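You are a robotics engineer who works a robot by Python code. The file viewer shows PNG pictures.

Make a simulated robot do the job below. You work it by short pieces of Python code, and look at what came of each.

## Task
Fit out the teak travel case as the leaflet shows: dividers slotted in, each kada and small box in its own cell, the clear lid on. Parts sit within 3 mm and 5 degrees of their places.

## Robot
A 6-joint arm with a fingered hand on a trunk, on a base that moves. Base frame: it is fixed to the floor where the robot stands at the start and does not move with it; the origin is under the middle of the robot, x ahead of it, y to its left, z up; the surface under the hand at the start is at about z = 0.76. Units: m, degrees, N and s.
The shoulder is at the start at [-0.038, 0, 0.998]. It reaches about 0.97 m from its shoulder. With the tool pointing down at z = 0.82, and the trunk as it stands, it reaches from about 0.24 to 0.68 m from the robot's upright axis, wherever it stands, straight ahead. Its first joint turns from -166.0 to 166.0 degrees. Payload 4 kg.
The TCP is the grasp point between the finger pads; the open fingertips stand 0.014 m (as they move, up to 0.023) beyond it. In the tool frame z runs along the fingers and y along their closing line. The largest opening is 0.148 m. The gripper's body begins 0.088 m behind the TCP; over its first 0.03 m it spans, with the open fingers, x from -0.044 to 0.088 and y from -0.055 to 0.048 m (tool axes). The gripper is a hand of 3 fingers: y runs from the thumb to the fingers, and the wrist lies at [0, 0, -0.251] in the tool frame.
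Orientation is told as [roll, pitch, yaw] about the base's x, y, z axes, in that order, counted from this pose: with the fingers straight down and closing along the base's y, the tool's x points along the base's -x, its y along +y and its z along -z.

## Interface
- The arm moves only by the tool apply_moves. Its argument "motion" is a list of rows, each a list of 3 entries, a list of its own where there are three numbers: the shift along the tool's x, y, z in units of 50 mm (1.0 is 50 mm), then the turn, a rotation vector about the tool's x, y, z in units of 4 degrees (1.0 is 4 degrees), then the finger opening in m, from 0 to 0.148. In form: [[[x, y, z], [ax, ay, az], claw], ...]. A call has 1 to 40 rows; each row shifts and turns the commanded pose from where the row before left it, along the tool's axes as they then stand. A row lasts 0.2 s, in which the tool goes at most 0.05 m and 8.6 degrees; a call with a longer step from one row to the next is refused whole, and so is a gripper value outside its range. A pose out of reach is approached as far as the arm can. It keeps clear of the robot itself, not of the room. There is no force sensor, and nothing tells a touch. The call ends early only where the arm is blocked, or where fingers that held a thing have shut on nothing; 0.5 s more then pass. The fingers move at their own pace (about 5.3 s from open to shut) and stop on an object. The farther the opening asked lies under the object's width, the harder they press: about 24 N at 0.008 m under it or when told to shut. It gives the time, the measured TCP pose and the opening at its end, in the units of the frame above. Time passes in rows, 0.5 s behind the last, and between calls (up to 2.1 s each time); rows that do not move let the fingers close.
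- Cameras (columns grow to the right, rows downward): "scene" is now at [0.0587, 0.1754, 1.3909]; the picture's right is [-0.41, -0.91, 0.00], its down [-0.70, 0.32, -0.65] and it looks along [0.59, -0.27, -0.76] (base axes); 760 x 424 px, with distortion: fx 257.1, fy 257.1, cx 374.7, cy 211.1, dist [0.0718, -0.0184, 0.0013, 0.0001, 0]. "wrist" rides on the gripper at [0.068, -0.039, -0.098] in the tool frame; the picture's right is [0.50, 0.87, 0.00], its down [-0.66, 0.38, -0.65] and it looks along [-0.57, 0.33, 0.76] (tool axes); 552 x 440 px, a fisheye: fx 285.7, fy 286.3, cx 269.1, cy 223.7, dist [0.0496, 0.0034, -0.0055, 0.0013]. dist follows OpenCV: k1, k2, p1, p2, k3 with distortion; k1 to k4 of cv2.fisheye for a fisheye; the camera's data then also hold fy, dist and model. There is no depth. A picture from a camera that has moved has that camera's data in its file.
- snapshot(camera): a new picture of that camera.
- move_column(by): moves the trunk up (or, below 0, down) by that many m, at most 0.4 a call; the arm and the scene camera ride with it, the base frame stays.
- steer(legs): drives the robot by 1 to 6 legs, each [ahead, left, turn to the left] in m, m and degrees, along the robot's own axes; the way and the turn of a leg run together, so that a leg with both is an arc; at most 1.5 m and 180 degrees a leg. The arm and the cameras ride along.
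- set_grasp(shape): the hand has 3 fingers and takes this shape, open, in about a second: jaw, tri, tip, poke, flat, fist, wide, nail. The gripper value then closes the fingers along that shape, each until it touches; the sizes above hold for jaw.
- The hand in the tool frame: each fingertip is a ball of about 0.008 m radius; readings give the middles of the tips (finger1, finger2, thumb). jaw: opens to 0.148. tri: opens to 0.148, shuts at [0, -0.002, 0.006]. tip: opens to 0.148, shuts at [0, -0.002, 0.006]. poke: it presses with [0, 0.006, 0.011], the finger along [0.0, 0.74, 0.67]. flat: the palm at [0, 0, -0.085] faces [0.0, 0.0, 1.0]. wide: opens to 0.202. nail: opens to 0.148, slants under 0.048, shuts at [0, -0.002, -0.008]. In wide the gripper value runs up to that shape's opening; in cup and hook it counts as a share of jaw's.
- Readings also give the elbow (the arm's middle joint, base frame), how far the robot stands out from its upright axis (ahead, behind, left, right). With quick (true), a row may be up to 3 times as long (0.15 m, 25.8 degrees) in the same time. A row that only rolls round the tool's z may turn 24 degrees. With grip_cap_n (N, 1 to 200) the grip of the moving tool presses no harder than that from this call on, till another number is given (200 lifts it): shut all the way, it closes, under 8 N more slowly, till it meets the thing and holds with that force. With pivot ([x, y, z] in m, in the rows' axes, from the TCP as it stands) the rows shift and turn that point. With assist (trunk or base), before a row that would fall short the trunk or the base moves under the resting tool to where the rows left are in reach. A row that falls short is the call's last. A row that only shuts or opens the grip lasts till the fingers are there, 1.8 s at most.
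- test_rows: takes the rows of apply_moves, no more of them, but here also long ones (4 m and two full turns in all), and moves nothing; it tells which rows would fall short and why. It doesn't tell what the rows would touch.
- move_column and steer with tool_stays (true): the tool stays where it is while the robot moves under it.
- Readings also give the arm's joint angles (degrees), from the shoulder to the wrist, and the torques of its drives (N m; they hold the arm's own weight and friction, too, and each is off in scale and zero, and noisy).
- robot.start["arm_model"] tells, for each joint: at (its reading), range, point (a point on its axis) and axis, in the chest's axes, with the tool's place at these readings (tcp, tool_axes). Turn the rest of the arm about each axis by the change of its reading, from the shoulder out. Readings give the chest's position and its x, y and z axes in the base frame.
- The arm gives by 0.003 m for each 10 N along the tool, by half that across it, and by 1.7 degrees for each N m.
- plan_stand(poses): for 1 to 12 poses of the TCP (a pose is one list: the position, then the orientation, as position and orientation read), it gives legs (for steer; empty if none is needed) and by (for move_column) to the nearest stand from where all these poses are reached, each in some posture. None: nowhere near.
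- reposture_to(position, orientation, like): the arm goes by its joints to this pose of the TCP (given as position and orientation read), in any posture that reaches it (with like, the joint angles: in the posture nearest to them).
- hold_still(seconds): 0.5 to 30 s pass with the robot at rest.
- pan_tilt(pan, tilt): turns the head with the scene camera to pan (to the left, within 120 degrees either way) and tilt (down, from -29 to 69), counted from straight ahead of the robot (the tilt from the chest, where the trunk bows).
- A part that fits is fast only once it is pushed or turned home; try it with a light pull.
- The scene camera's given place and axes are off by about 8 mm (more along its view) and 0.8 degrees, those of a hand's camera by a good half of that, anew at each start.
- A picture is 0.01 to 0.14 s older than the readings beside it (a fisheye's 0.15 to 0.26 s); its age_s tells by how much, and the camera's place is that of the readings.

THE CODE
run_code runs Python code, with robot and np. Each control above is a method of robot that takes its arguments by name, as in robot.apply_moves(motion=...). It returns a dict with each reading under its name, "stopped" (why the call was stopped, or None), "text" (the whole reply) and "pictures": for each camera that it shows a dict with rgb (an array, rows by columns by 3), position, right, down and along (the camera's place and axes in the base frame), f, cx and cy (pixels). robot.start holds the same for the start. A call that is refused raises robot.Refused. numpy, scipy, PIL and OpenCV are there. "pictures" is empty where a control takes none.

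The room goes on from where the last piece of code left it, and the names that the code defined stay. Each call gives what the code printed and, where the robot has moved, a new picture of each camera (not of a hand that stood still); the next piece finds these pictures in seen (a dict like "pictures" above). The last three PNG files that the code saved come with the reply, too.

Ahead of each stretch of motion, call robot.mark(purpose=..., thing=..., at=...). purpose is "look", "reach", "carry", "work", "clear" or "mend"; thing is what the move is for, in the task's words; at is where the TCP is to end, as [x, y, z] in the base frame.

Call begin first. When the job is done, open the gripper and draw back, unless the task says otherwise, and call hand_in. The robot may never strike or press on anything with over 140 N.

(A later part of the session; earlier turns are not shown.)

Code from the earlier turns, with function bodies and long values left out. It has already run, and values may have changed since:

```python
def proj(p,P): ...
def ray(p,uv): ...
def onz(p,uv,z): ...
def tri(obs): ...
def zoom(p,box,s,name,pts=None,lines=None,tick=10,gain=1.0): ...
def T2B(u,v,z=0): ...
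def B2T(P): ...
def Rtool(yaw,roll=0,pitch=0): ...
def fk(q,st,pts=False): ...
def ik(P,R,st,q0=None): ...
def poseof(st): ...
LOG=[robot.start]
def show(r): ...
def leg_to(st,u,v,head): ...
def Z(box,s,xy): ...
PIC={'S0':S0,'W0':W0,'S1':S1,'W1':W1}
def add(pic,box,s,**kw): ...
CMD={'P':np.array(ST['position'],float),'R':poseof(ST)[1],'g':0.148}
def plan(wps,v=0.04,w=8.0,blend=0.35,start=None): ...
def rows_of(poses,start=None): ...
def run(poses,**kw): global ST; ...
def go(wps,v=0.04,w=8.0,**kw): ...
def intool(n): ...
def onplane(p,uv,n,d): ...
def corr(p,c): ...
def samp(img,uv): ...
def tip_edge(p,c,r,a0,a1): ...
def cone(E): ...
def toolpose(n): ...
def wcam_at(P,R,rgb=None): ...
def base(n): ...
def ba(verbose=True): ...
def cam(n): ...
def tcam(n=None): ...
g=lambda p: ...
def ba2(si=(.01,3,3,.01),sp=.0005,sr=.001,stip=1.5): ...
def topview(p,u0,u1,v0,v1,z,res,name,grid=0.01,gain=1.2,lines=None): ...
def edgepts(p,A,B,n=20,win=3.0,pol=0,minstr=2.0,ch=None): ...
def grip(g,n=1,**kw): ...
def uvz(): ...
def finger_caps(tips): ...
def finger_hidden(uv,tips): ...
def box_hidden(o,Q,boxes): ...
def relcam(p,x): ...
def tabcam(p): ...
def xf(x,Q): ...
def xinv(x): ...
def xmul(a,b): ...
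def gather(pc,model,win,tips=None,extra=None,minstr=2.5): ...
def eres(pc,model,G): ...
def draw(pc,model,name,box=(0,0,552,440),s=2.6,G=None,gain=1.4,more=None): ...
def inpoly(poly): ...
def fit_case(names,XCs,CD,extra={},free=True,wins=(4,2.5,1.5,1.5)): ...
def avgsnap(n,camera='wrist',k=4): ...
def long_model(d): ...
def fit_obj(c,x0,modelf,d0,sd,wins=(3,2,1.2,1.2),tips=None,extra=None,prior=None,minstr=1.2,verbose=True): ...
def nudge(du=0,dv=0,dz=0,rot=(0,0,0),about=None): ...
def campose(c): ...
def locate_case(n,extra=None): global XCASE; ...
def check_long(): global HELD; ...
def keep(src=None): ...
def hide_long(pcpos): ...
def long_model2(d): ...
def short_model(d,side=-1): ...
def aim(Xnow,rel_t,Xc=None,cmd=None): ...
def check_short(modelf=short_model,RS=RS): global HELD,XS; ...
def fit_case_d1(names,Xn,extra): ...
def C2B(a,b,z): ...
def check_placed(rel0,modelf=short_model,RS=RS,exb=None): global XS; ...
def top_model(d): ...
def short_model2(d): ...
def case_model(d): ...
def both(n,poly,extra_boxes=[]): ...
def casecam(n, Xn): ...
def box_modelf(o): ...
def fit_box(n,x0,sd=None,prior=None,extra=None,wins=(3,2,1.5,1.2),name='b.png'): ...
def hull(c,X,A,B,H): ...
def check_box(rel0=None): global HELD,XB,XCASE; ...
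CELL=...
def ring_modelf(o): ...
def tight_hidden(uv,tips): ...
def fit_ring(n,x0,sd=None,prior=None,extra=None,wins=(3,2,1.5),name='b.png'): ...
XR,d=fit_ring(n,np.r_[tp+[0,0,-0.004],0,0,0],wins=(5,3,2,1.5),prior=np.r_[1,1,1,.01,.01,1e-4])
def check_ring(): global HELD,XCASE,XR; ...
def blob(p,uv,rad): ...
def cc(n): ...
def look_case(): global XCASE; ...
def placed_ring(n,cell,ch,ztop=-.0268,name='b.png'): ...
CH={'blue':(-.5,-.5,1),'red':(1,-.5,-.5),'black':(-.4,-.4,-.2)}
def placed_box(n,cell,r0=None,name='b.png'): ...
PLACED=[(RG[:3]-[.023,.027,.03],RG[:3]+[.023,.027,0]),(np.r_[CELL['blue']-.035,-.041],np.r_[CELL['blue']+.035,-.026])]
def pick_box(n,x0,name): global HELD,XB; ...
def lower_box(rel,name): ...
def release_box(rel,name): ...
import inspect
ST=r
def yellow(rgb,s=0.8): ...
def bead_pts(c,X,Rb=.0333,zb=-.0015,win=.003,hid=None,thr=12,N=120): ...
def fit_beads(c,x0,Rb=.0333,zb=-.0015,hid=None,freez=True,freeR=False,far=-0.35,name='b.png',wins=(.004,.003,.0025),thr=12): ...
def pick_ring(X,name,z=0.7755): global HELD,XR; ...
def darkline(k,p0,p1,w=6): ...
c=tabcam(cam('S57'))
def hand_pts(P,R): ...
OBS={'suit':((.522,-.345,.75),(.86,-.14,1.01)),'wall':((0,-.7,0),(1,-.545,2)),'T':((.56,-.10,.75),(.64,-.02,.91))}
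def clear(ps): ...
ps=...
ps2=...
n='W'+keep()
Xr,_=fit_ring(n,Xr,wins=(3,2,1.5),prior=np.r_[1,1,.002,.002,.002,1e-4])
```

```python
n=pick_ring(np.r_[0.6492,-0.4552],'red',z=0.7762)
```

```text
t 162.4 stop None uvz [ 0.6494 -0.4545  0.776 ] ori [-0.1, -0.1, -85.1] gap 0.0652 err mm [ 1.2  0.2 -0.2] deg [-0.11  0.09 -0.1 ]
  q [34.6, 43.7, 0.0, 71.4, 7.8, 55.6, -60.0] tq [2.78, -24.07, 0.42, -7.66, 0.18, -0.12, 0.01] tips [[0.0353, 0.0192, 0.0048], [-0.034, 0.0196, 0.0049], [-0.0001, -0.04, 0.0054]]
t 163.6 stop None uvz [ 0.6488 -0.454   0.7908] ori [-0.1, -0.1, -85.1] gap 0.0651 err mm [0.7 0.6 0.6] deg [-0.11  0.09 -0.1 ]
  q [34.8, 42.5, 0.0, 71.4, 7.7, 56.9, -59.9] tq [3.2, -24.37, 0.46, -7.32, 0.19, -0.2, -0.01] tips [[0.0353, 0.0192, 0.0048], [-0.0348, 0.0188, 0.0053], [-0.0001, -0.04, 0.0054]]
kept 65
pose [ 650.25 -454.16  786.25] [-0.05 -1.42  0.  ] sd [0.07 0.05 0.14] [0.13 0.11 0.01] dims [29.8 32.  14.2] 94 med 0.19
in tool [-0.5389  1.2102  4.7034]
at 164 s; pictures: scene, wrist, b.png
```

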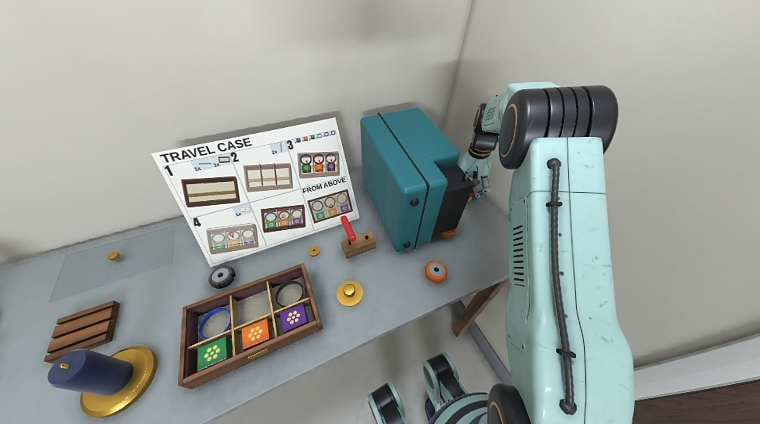

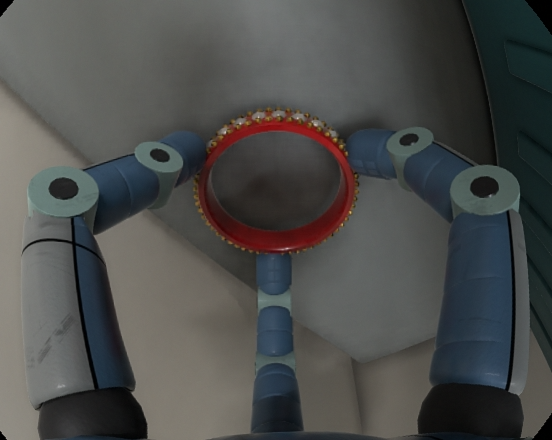

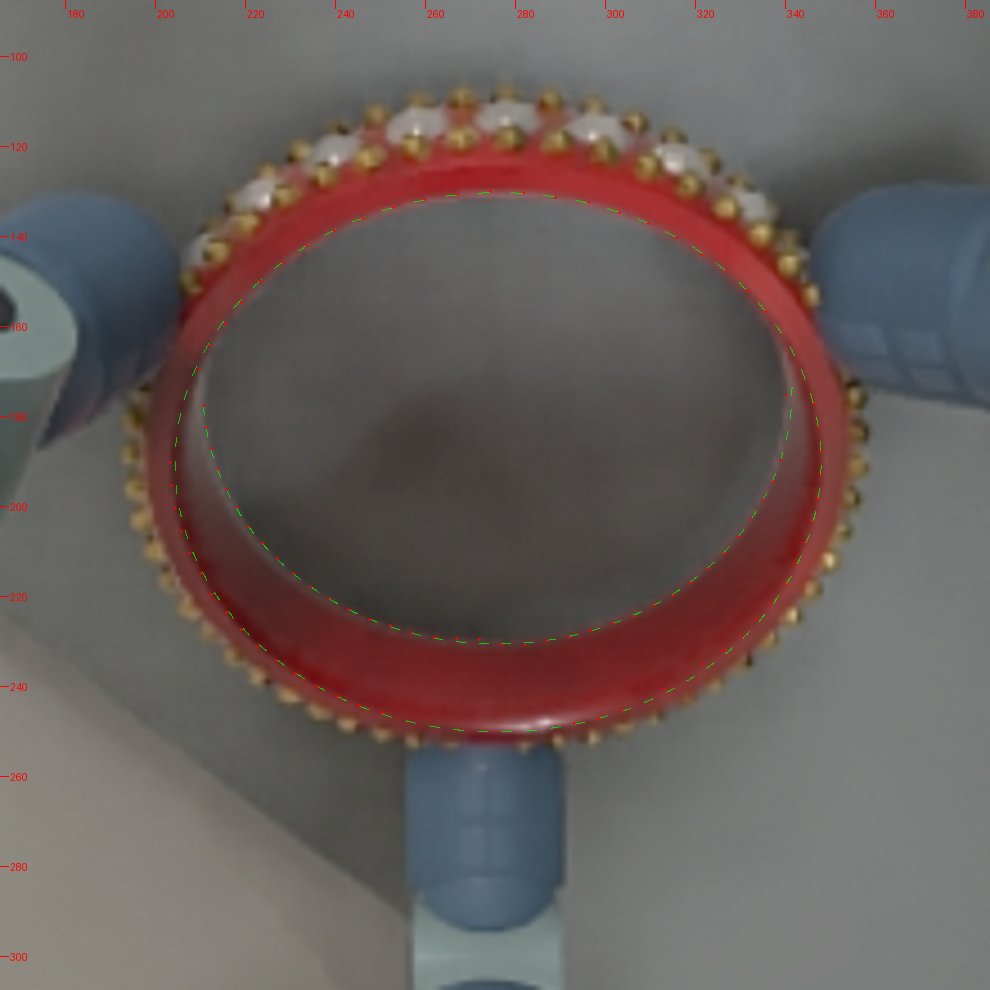

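```python
PH=C2B(26.2,0.5,27)
ps=plan([(T2B(0.62,-0.455,0.815),None,None,0.022),(T2B(0.465,-0.449,0.84),Rtool(-87),None,0.04),(T2B(0.425,-0.39,0.845),Rtool(-90),None,0.035),(T2B(0.43,-0.03,0.854),Rtool(-100),None,0.04),(T2B(0.532,0.215,0.855),Rtool(-107),None,0.038),(PH+[0,0,.005],Rtool(-107),None,0.015),(PH,None,None,0.004)])
print(len(ps),clear(ps),robot.test_rows(motion=rows_of(ps))['text']); assert min(clear(ps).values())>.015
run(ps)
rel,n=check_ring()
```

```text
29 {'suit': np.float64(0.025), 'wall': np.float64(0.034), 'T': np.float64(0.045)} every row is in reach
fingertips at the last pose, as now bent (base frame): [[0.609, 0.087, 0.828], [0.587, 0.02, 0.828], [0.541, 0.071, 0.828]]
t 169.8 stop None uvz [0.5368 0.225  0.8341] ori [0.2, 0.0, -106.9] gap 0.0652 err mm [ 0.9 -0.2  0.4] deg [-0.06 -0.19  0.1 ]
  q [-40.3, 26.1, 0.0, 96.3, -9.8, 49.1, 46.4] tq [-1.37, -19.94, 0.43, -6.74, 0.19, -0.25, -0.02] tips [[0.0353, 0.0192, 0.0048], [-0.0348, 0.0188, 0.0053], [-0.0001, -0.04, 0.0054]]
kept 66
pose [538.06 224.77 829.72] [-0.79 -0.29  0.  ] sd [0.05 0.06 0.12] [0.12 0.13 0.01] dims [29.8 32.  14.2] 102 med 0.28
W66 [510.9 223.6 807.6] [-0.15  0.45 -0.32] 117 med 0.12
 in case [26.9911  1.2333 22.3538] [-0.6426 -0.7451  0.3186] tips [[44.8, 37.1, 22.3], [44.8, -33.0, 21.6], [-14.2, 1.3, 21.0]]
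at 170 s; pictures: scene, wrist, b.png, a.png
```

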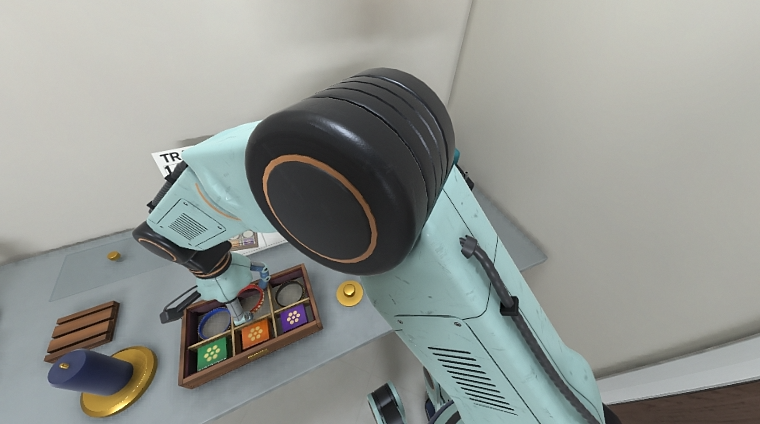

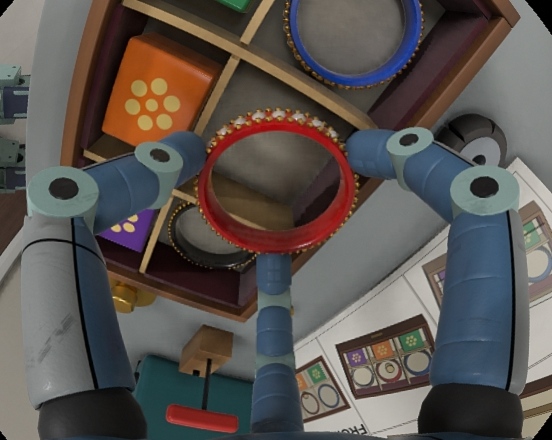

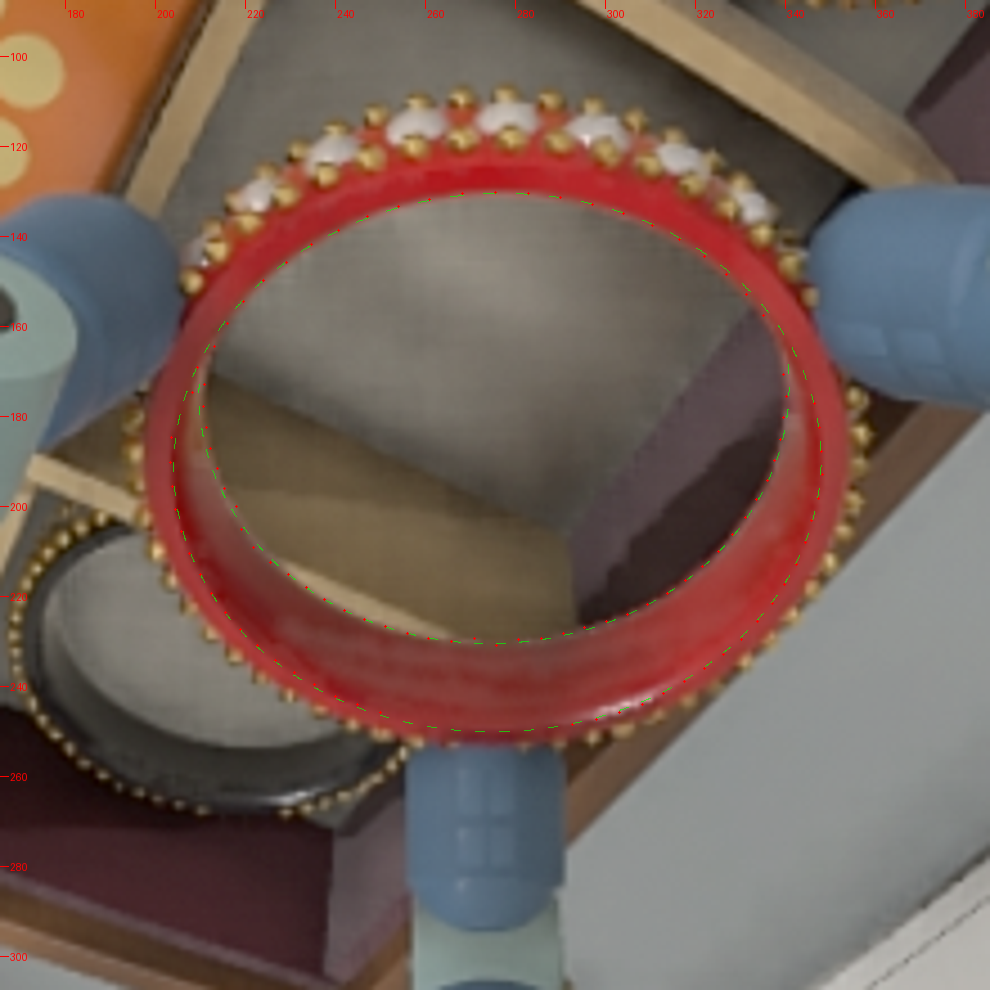

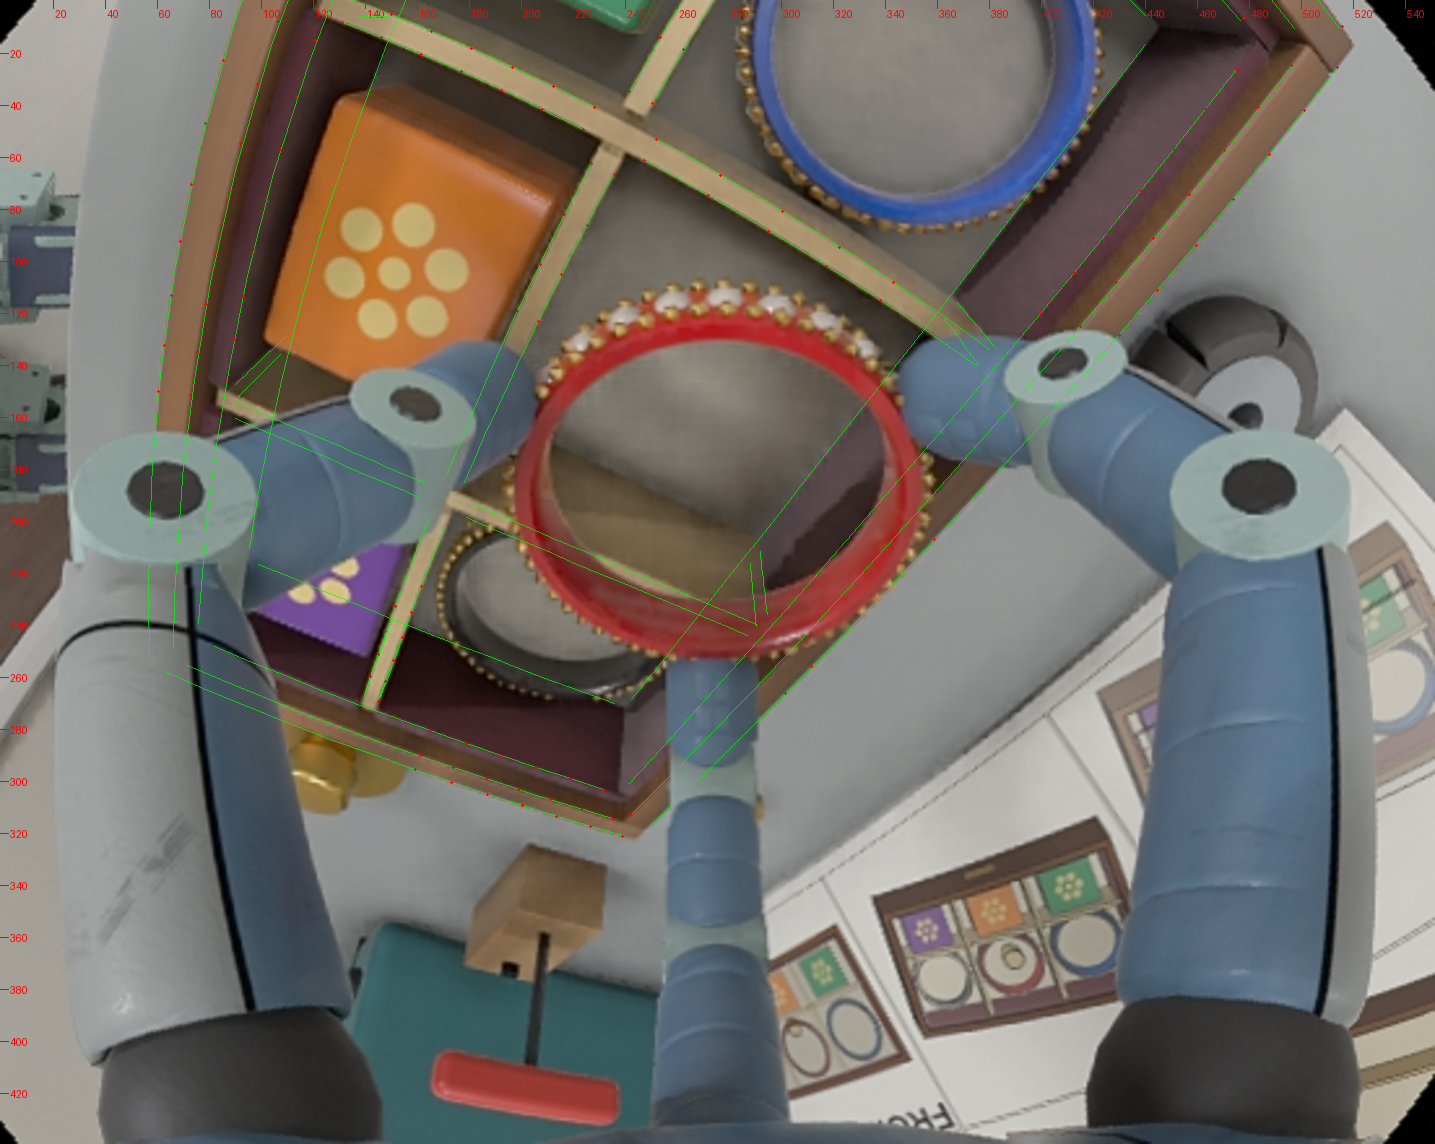

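```python
P,R=aim(XR,np.r_[CELL['red']+[0,-.0003],.0068,rel[3:]]); print(B2T(P-CMD['P'])*1000)
go([(P+[0,0,.003],R,None,0.007),(P,R,None,0.003)])
rel,n=check_ring()
```

```text
[ -0.2224  -1.5719 -15.5486]
t 171.1 stop None uvz [0.5365 0.2222 0.818 ] ori [0.2, 0.1, -106.9] gap 0.065 err mm [ 0.8 -1.5 -0.2] deg [ 0.04 -0.22  0.1 ]
  q [-40.0, 27.2, 0.0, 97.3, -10.0, 47.0, 46.6] tq [-1.64, -19.26, 0.38, -7.41, 0.16, -0.26, 0.01] tips [[0.0353, 0.0192, 0.0048], [-0.034, 0.019, 0.0048], [-0.0001, -0.04, 0.0054]]
kept 67
pose [537.2  221.82 813.37] [ 0.16 -1.24  0.  ] sd [0.06 0.07 0.14] [0.16 0.14 0.01] dims [29.8 32.  14.2] 100 med 0.33
W67 [511.4 223.  806.7] [-0.15  0.46 -0.2 ] 116 med 0.14
 in case [25.7826 -1.0783  6.8554] [ 0.3046 -1.6937  0.1946] tips [[43.9, 35.0, 7.1], [44.1, -34.3, 6.8], [-15.0, -0.7, 5.7]]
at 171 s; pictures: scene, wrist, b.png, a.png
```

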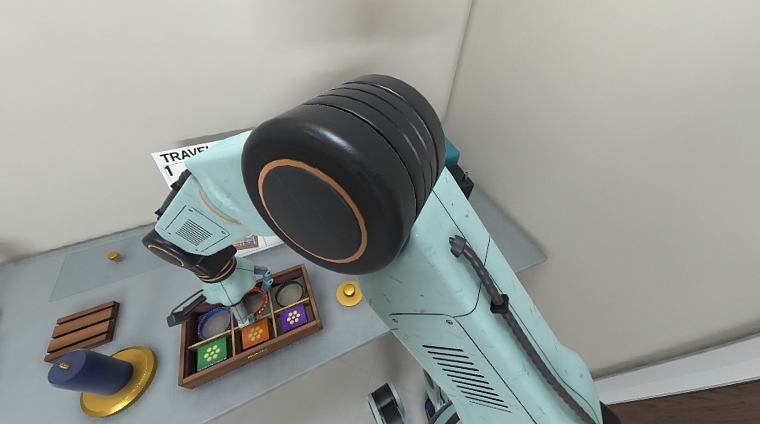

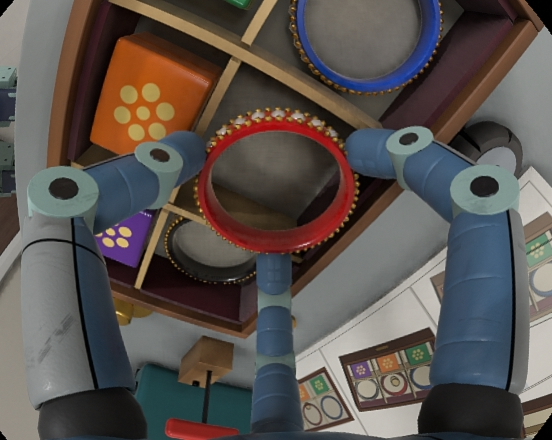

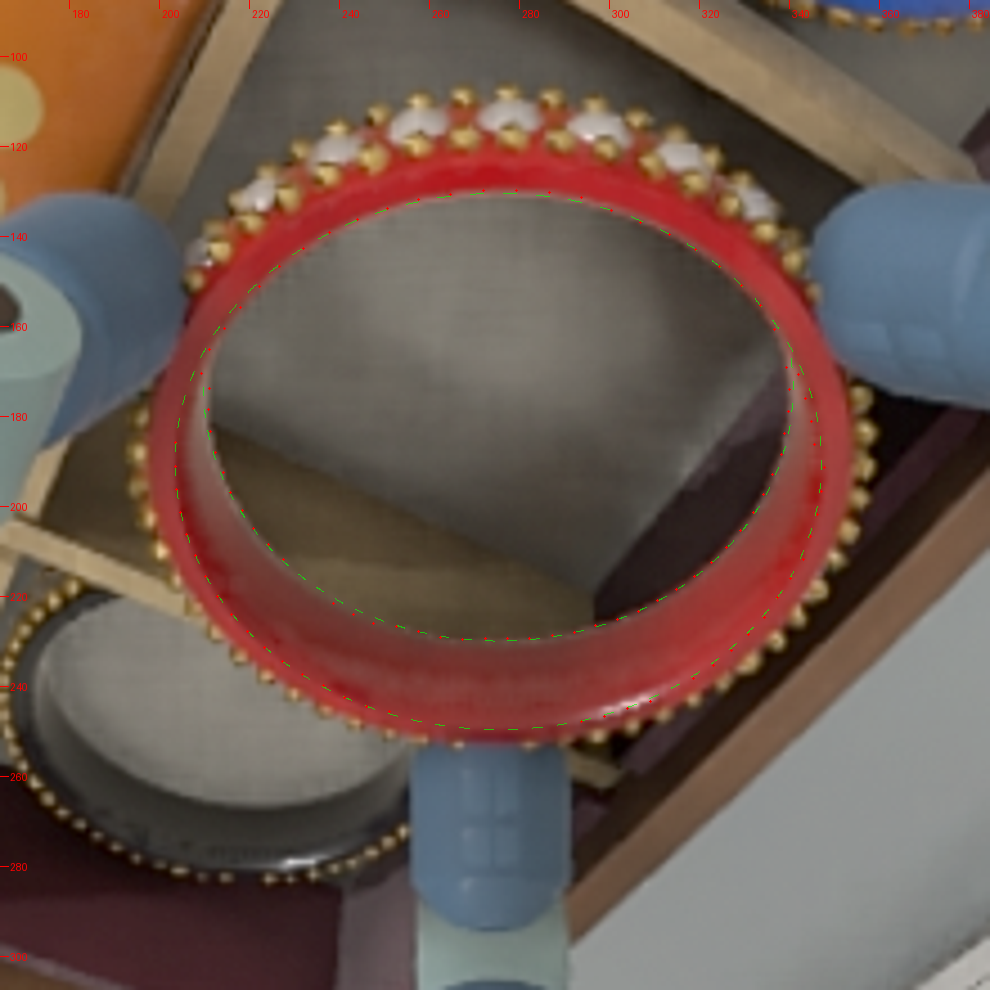

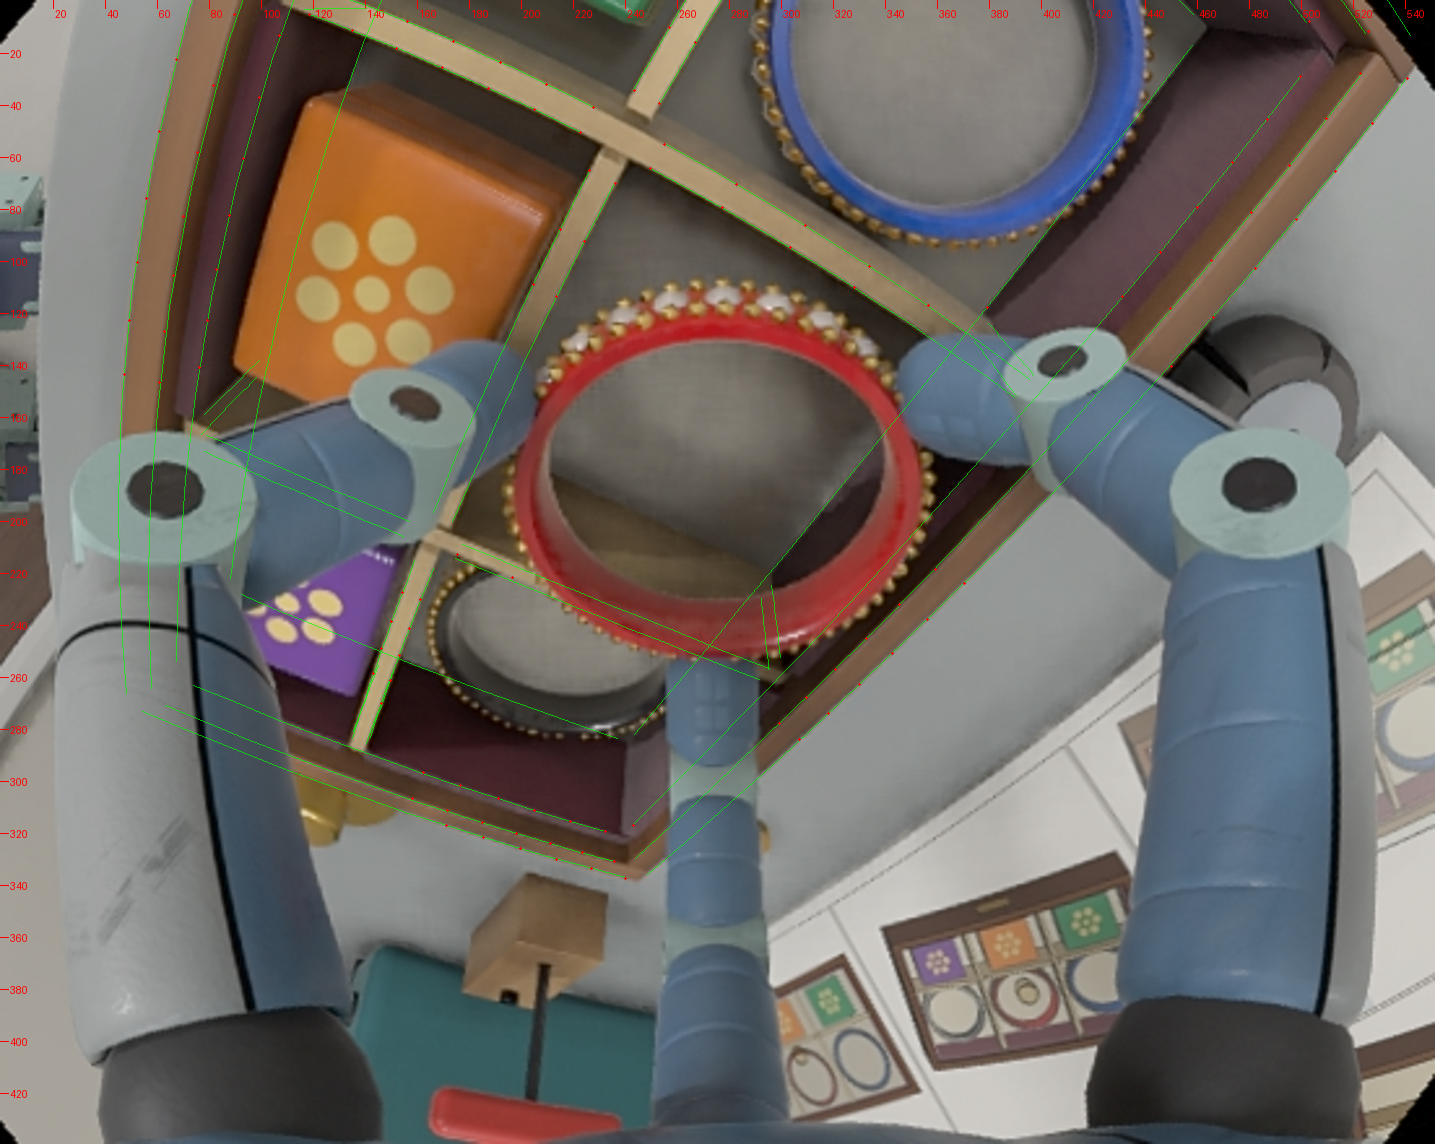

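```python
P,R=nudge(1.0,0.9,0)
run([(P,R,0.058),(P,R,0.058),(P,R,0.080)])
n=look_case(); x=placed_ring(n,CELL['red'],CH['red']); placed_ring(n,CELL['blue'],CH['blue'],name='c.png'); placed_ring(n,CELL['black'],CH['black'],name='c.png'); placed_box(n,CELL['orange'],name='c.png')
```

```text
t 172.4 stop None uvz [0.5372 0.2251 0.8192] ori [0.2, 0.1, -106.9] gap 0.0796 err mm [0.5 0.6 1. ] deg [ 0.04 -0.22  0.1 ]
  q [-40.1, 27.5, 0.0, 96.9, -10.0, 47.2, 46.6] tq [-1.76, -19.66, 0.49, -6.89, 0.17, -0.14, 0.04] tips [[0.0417, 0.0238, 0.0063], [-0.0401, 0.0237, 0.0064], [0.0, -0.048, 0.0062]]
kept 68
W68 [511.  223.9 807.1] [-0.17  0.42 -0.25] 148 med 0.17
 tcp [25.7  1.5 11.5] tips [[49.3, 43.4, 5.7], [49.7, -38.4, 5.2], [-22.3, 1.2, 4.8]]
coarse [0.  1.5 0. ]
ring off centre mm [-0.56  1.62] R 29.61 74 med 0.20331050278388157
coarse [ 0.5 -1.   0. ]
ring off centre mm [ 0.08 -0.85] R 29.72 49 med 0.13682044579584607
coarse [0. 1. 0.]
ring off centre mm [-0.42  1.3 ] R 29.95 53 med 0.1359127217593979
box off centre mm [ 1.07 -0.27] yaw -1.39 42 med 0.18577392136006904
at 172 s; pictures: scene, wrist, a.png, b.png, c.png
```

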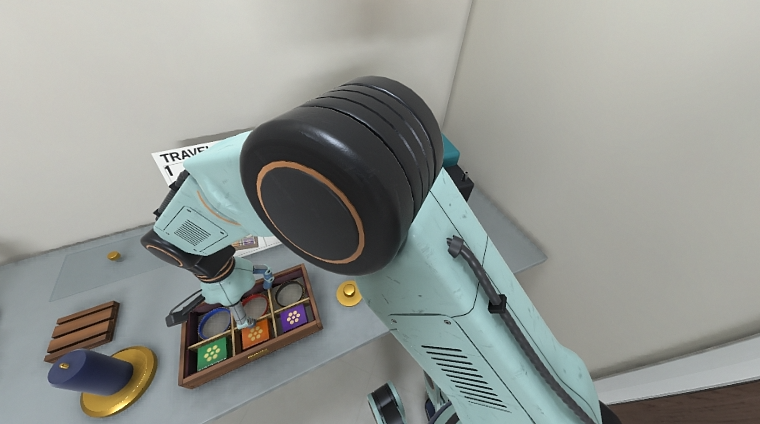

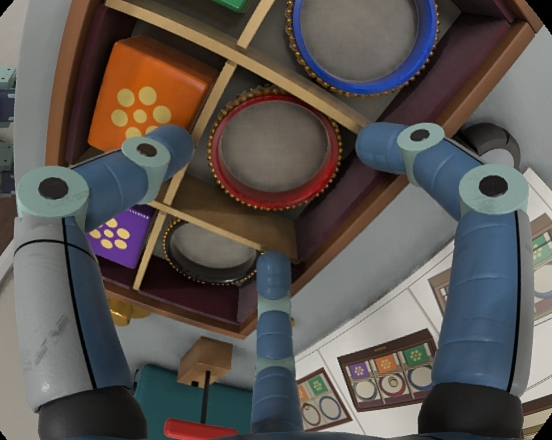

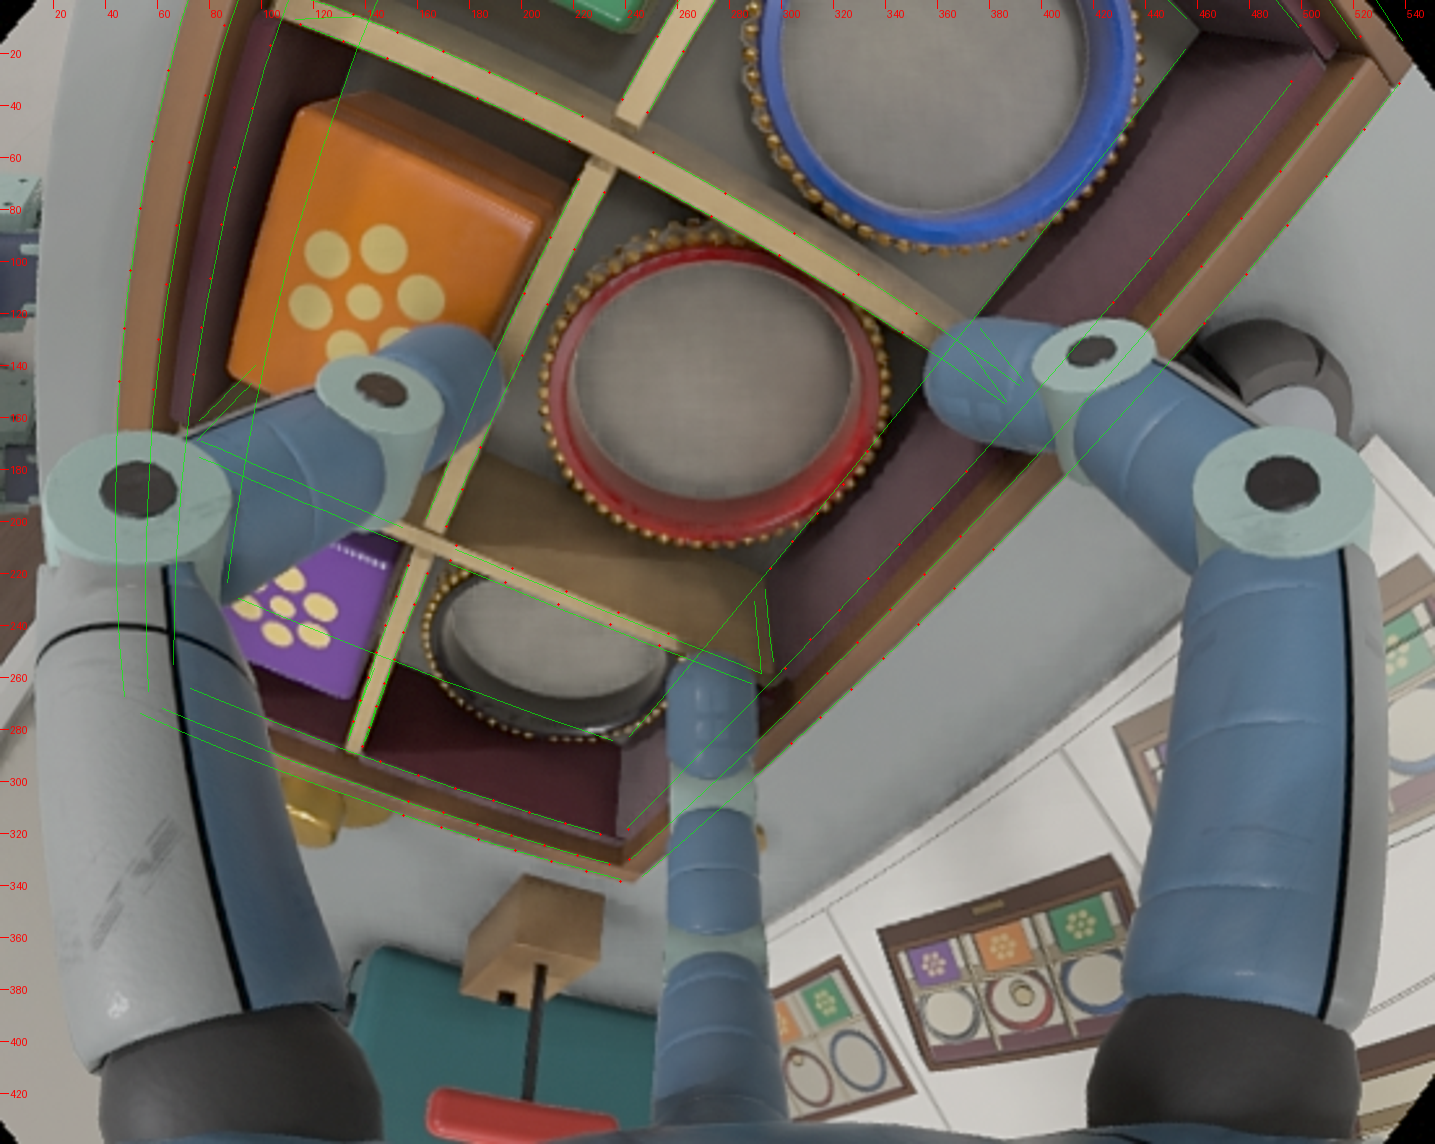

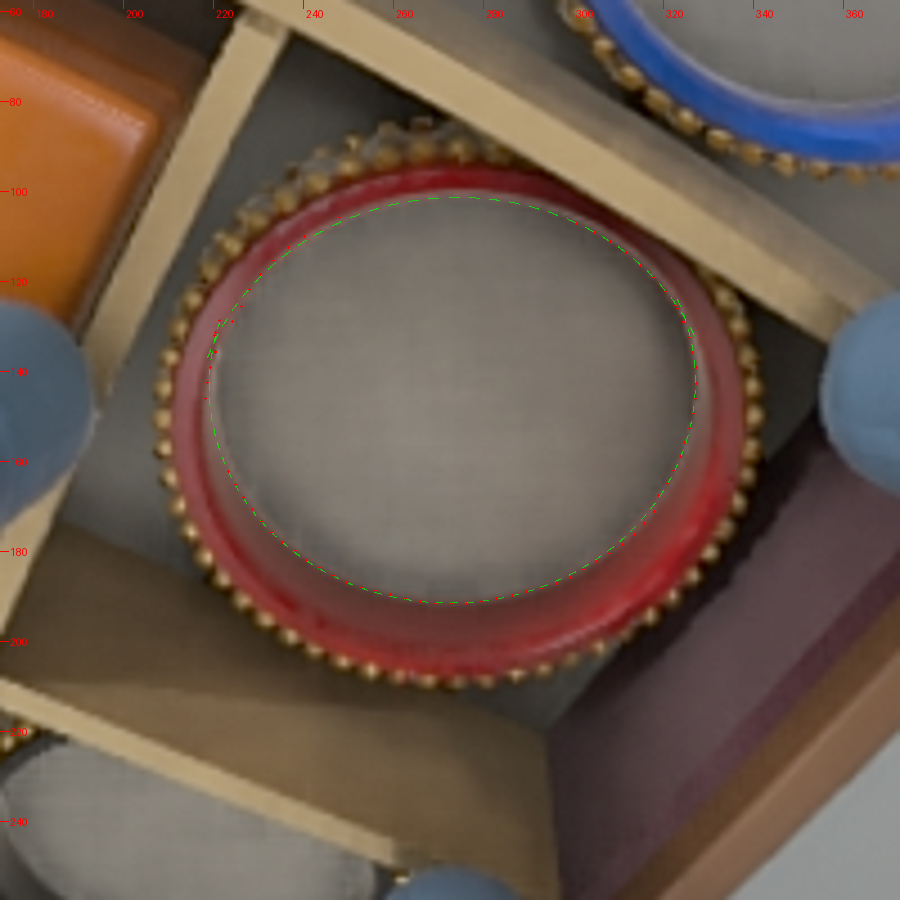

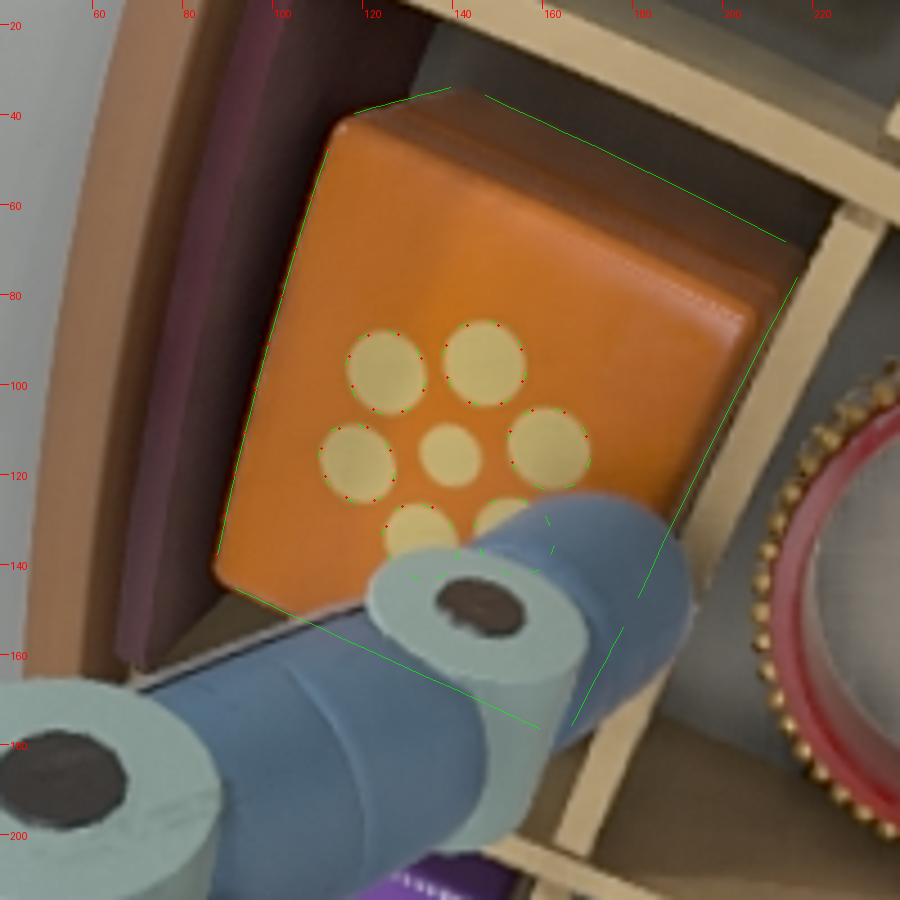

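```python
PLACED.append((np.r_[x[:2]-.035,-.041],np.r_[x[:2]+.035,-.026]))
Pw=T2B(0.565,0.265,0.905)
robot.mark(purpose='clear',thing='red kada',at=Pw.tolist())
go([(CMD['P']+[0,0,.03],None,0.080,0.018),(Pw,None,0.068,0.03)])
robot.mark(purpose='reach',thing='clear lid',at=T2B(0.828,0.531,0.78).tolist())
leg=leg_to(ST,0.20,0.43,-17); print(leg)
r=robot.steer(legs=[leg],tool_stays=True); ST=r; LOG.append(r); CMD['P'],CMD['R']=poseof(r); print(r['text']); print(uvz(),B2T(np.r_[r['robot x, y, heading'][:2],0]))
n=keep(); avgsnap('S'+n,'scene'); avgsnap('W'+n)
zoom(PIC['S'+n],(0,0,760,424),2,'a.png'); topview(cam('S'+n),0.66,0.96,0.33,0.73,0.762,0.00035,'b.png')
```

```text
t 174.3 stop None uvz [0.5648 0.2644 0.904 ] ori [0.2, 0.0, -106.9] gap 0.0676 err mm [-0.2 -0.6 -1. ] deg [-0.06 -0.19  0.1 ]
  q [-42.4, 27.8, 0.0, 80.5, -8.6, 63.4, 46.0] tq [-1.84, -21.05, 0.58, -7.83, 0.16, -0.21, 0.06] tips [[0.0359, 0.0208, 0.0055], [-0.0367, 0.0205, 0.0052], [-0.0003, -0.0424, 0.0058]]
[0.03859926057998494, 0.5398345546474034, -0.3999999999999986]
time_s: 186.0
position: [0.6263, 0.1093, 0.9044]
orientation: [0.1, 0.0, -107.3]
finger_gap: 0.0676
shape: jaw
fingertips: [[0.0359, 0.0208, 0.0055], [-0.0367, 0.0205, 0.0052], [-0.0003, -0.0424, 0.0058]]
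joint angles: [24.5, 6.8, 0.0, 112.2, 6.2, 50.8, -27.7]
joint torques: [1.39, -13.86, 0.77, -7.21, 0.17, -0.12, 0.03]
elbow: [0.4136, 0.3145, 1.3464]
trunk travel left (down, up): [-0.148, 0.169]
robot x, y, heading: [0.321, 0.3758, -17.2]
stands out: [0.426, 0.316, 0.356, 0.26]
chest position: [0.259, 0.3963, 1.0039]
chest axes: [[0.9373, -0.2875, -0.1969], [0.2933, 0.956, 0.0002], [0.1881, -0.058, 0.9804]]
head pan, tilt: [-24.4, 49.8]
[0.567  0.2876 0.9044] [0.1971 0.4532 0.    ]
kept 69
at 186 s; pictures: scene, wrist, a.png, b.png
```

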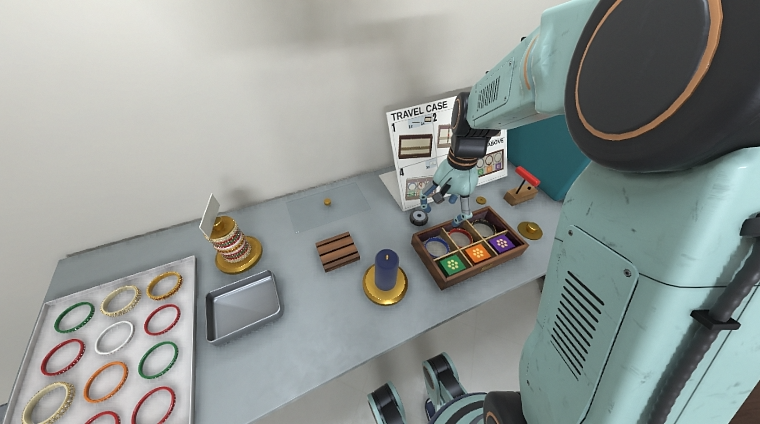

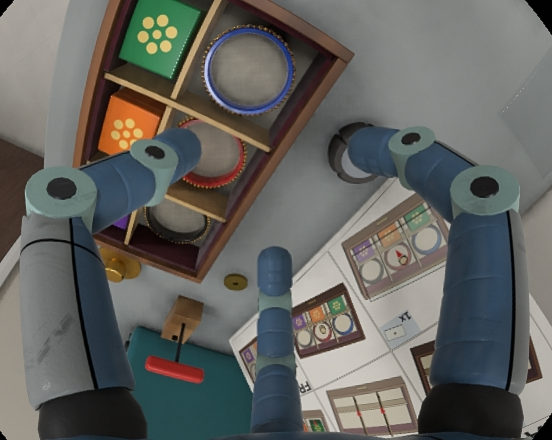

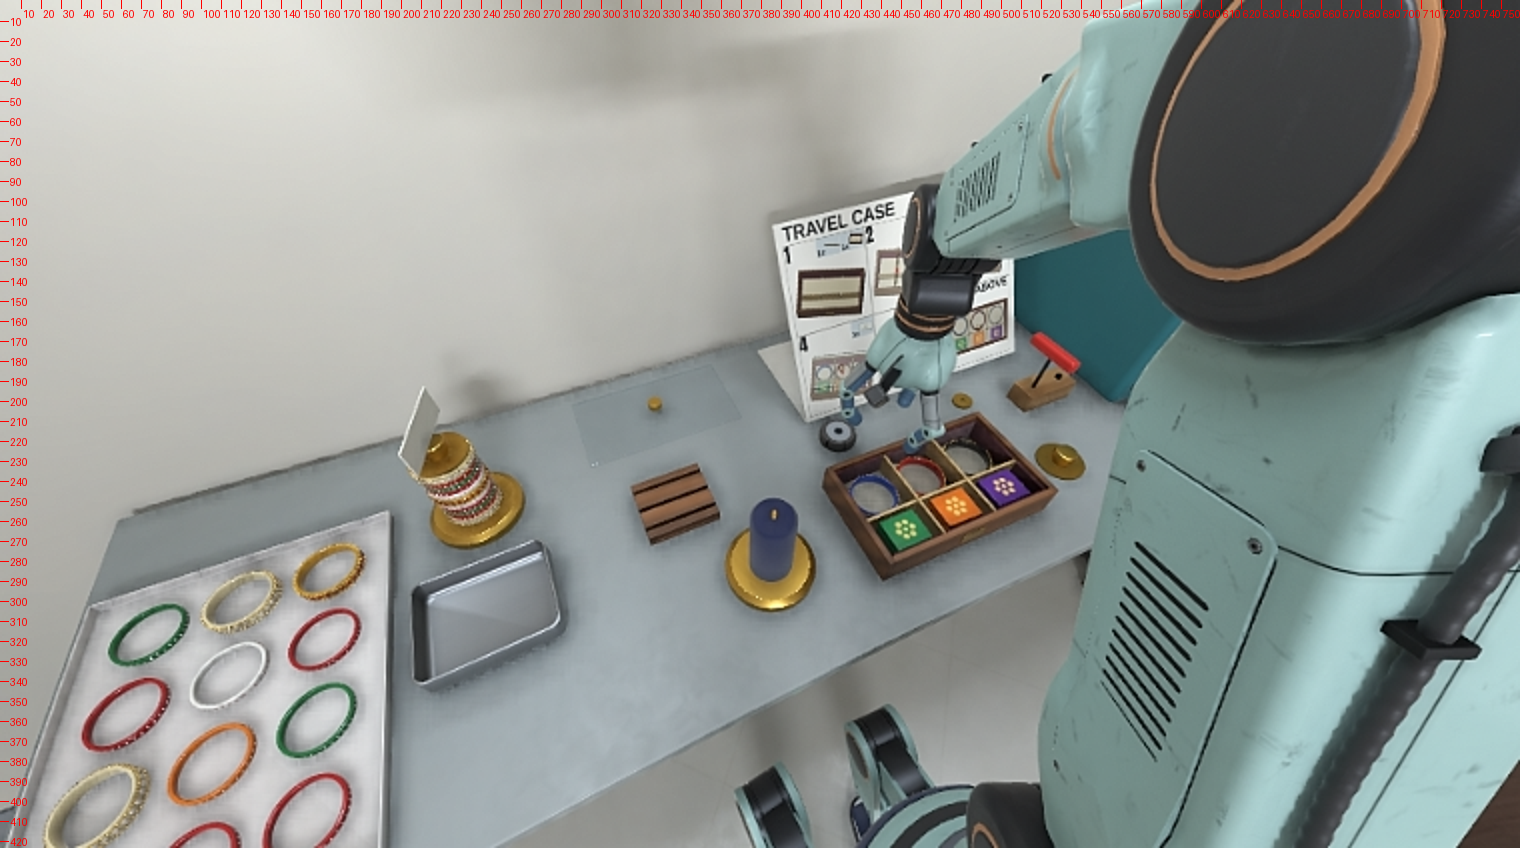

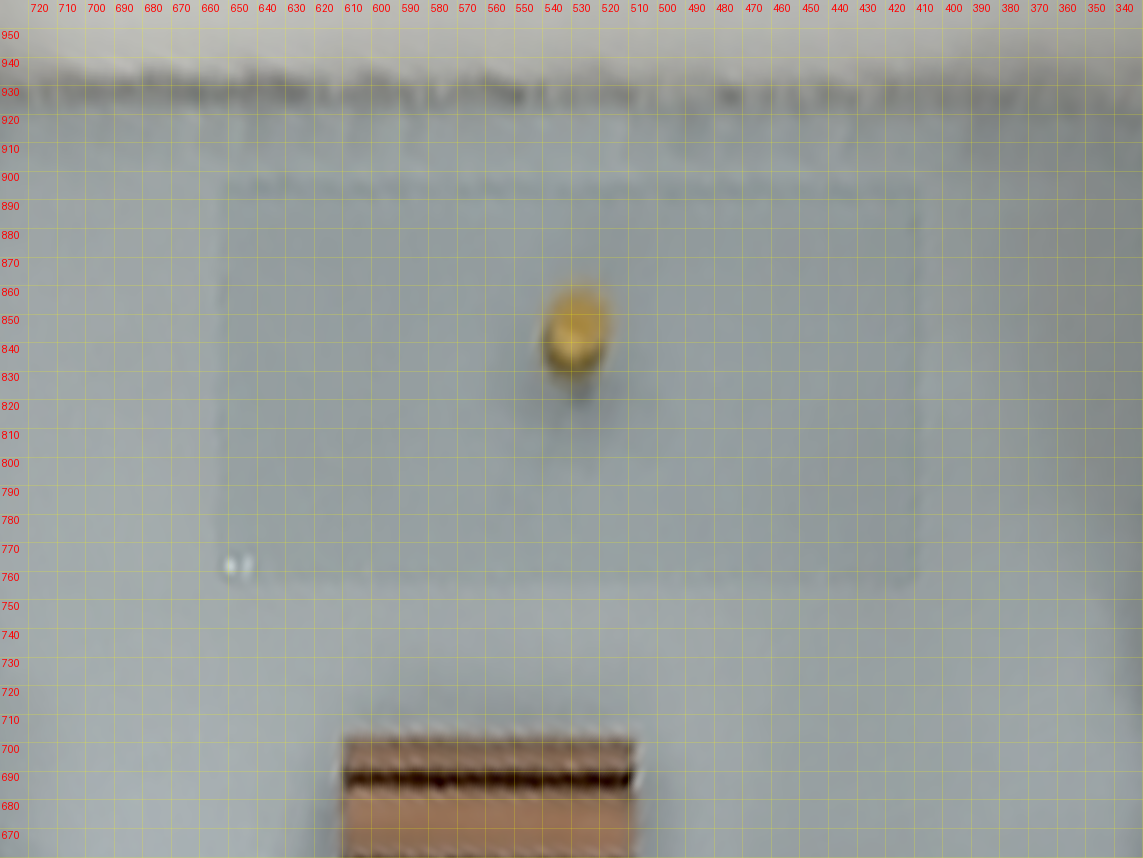

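```python
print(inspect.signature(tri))
def tri2(obs):
    A=np.zeros((3,3));b=np.zeros(3)
    for k,uv in obs:
        c=tabcam(cam(k)); r=ray(c,np.array([uv],float))[0]; r/=np.linalg.norm(r); M=np.eye(3)-np.outer(r,r); A+=M; b+=M@c['position']
    return np.linalg.solve(A,b)
LT=tri2([('S69',(386,112.3)),('S58',(151,153))]); LB=tri2([('S69',(403.5,210.5)),('S58',(211,266))]); print(LT,LB)
def leaf_d(q):
    t=np.clip((q[[0,2]]-LB[[0,2]])@(LT-LB)[[0,2]]/np.sum((LT-LB)[[0,2]]**2),0,1); p=LB+t*(LT-LB); d=np.linalg.norm((q-p)[[0,2]]) if q[0]<p[0] else 0
    return np.hypot(d,max(0,q[1]-p[1]))
def candle_d(q): return np.hypot(max(0,np.hypot(q[0]-.508,q[1]-.479)-.027),max(0,q[2]-.897))
ps=plan([(T2B(0.66,0.44,0.885),Rtool(-107),0.045,0.04),(T2B(0.81,0.525,0.84),None,0.045,0.04),(T2B(0.8265,0.5315,0.822),None,0.045,0.016),(T2B(0.8265,0.5315,0.817),None,0.045,0.004)])
print(len(ps),min(leaf_d(q)-s for P,R,g in ps for q,s in hand_pts(P,R)),min(candle_d(q)-s for P,R,g in ps for q,s in hand_pts(P,R)))
print(robot.test_rows(motion=rows_of(ps+[(T2B(0.83,0.5315,0.778),Rtool(-107),.045),(T2B(0.82,0.53,0.86),Rtool(-107),.045)]))['text'])
```

```text
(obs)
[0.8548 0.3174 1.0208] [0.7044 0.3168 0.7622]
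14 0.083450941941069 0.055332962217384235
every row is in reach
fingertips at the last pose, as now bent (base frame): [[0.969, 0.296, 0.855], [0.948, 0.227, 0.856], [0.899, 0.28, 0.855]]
at 186 s; pictures: scene, wrist
```

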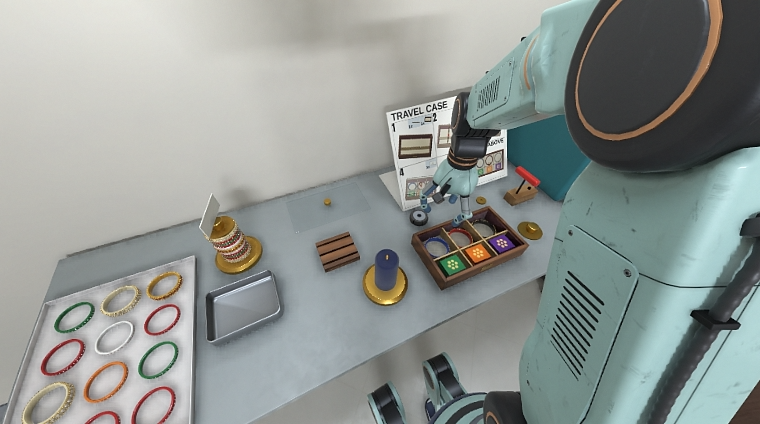

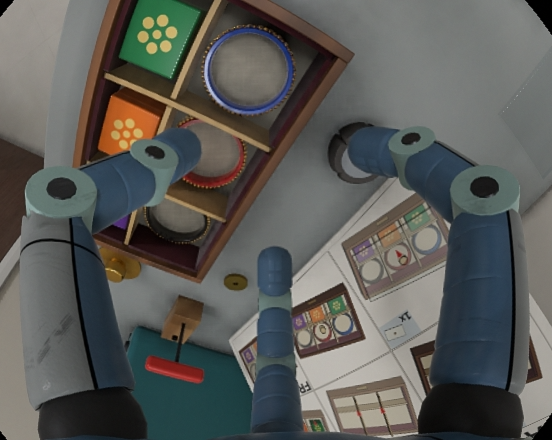

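```python
run(ps)
n='W'+keep(); avgsnap(n,k=8); avgsnap('S'+n[1:],'scene'); zoom(PIC[n],(0,0,552,440),2.5,'a.png',gain=1.3); topview(cam(n),0.73,0.93,0.38,0.68,0.762,0.00022,'b.png')
```

```text
t 189.0 stop None uvz [0.8275 0.5313 0.8183] ori [-0.1, 0.2, -107.0] gap 0.0442 err mm [ 1.  -0.2  1.3] deg [0.22 0.04 0.  ]
  q [-6.7, 46.4, 0.0, 54.9, -1.3, 67.3, 7.0] tq [0.04, -26.09, 0.59, -7.64, 0.15, -0.2, 0.03] tips [[0.0254, 0.0149, 0.0068], [-0.0259, 0.0155, 0.0061], [0.0001, -0.0316, 0.0057]]
kept 70
at 189 s; pictures: scene, wrist, a.png, b.png
```

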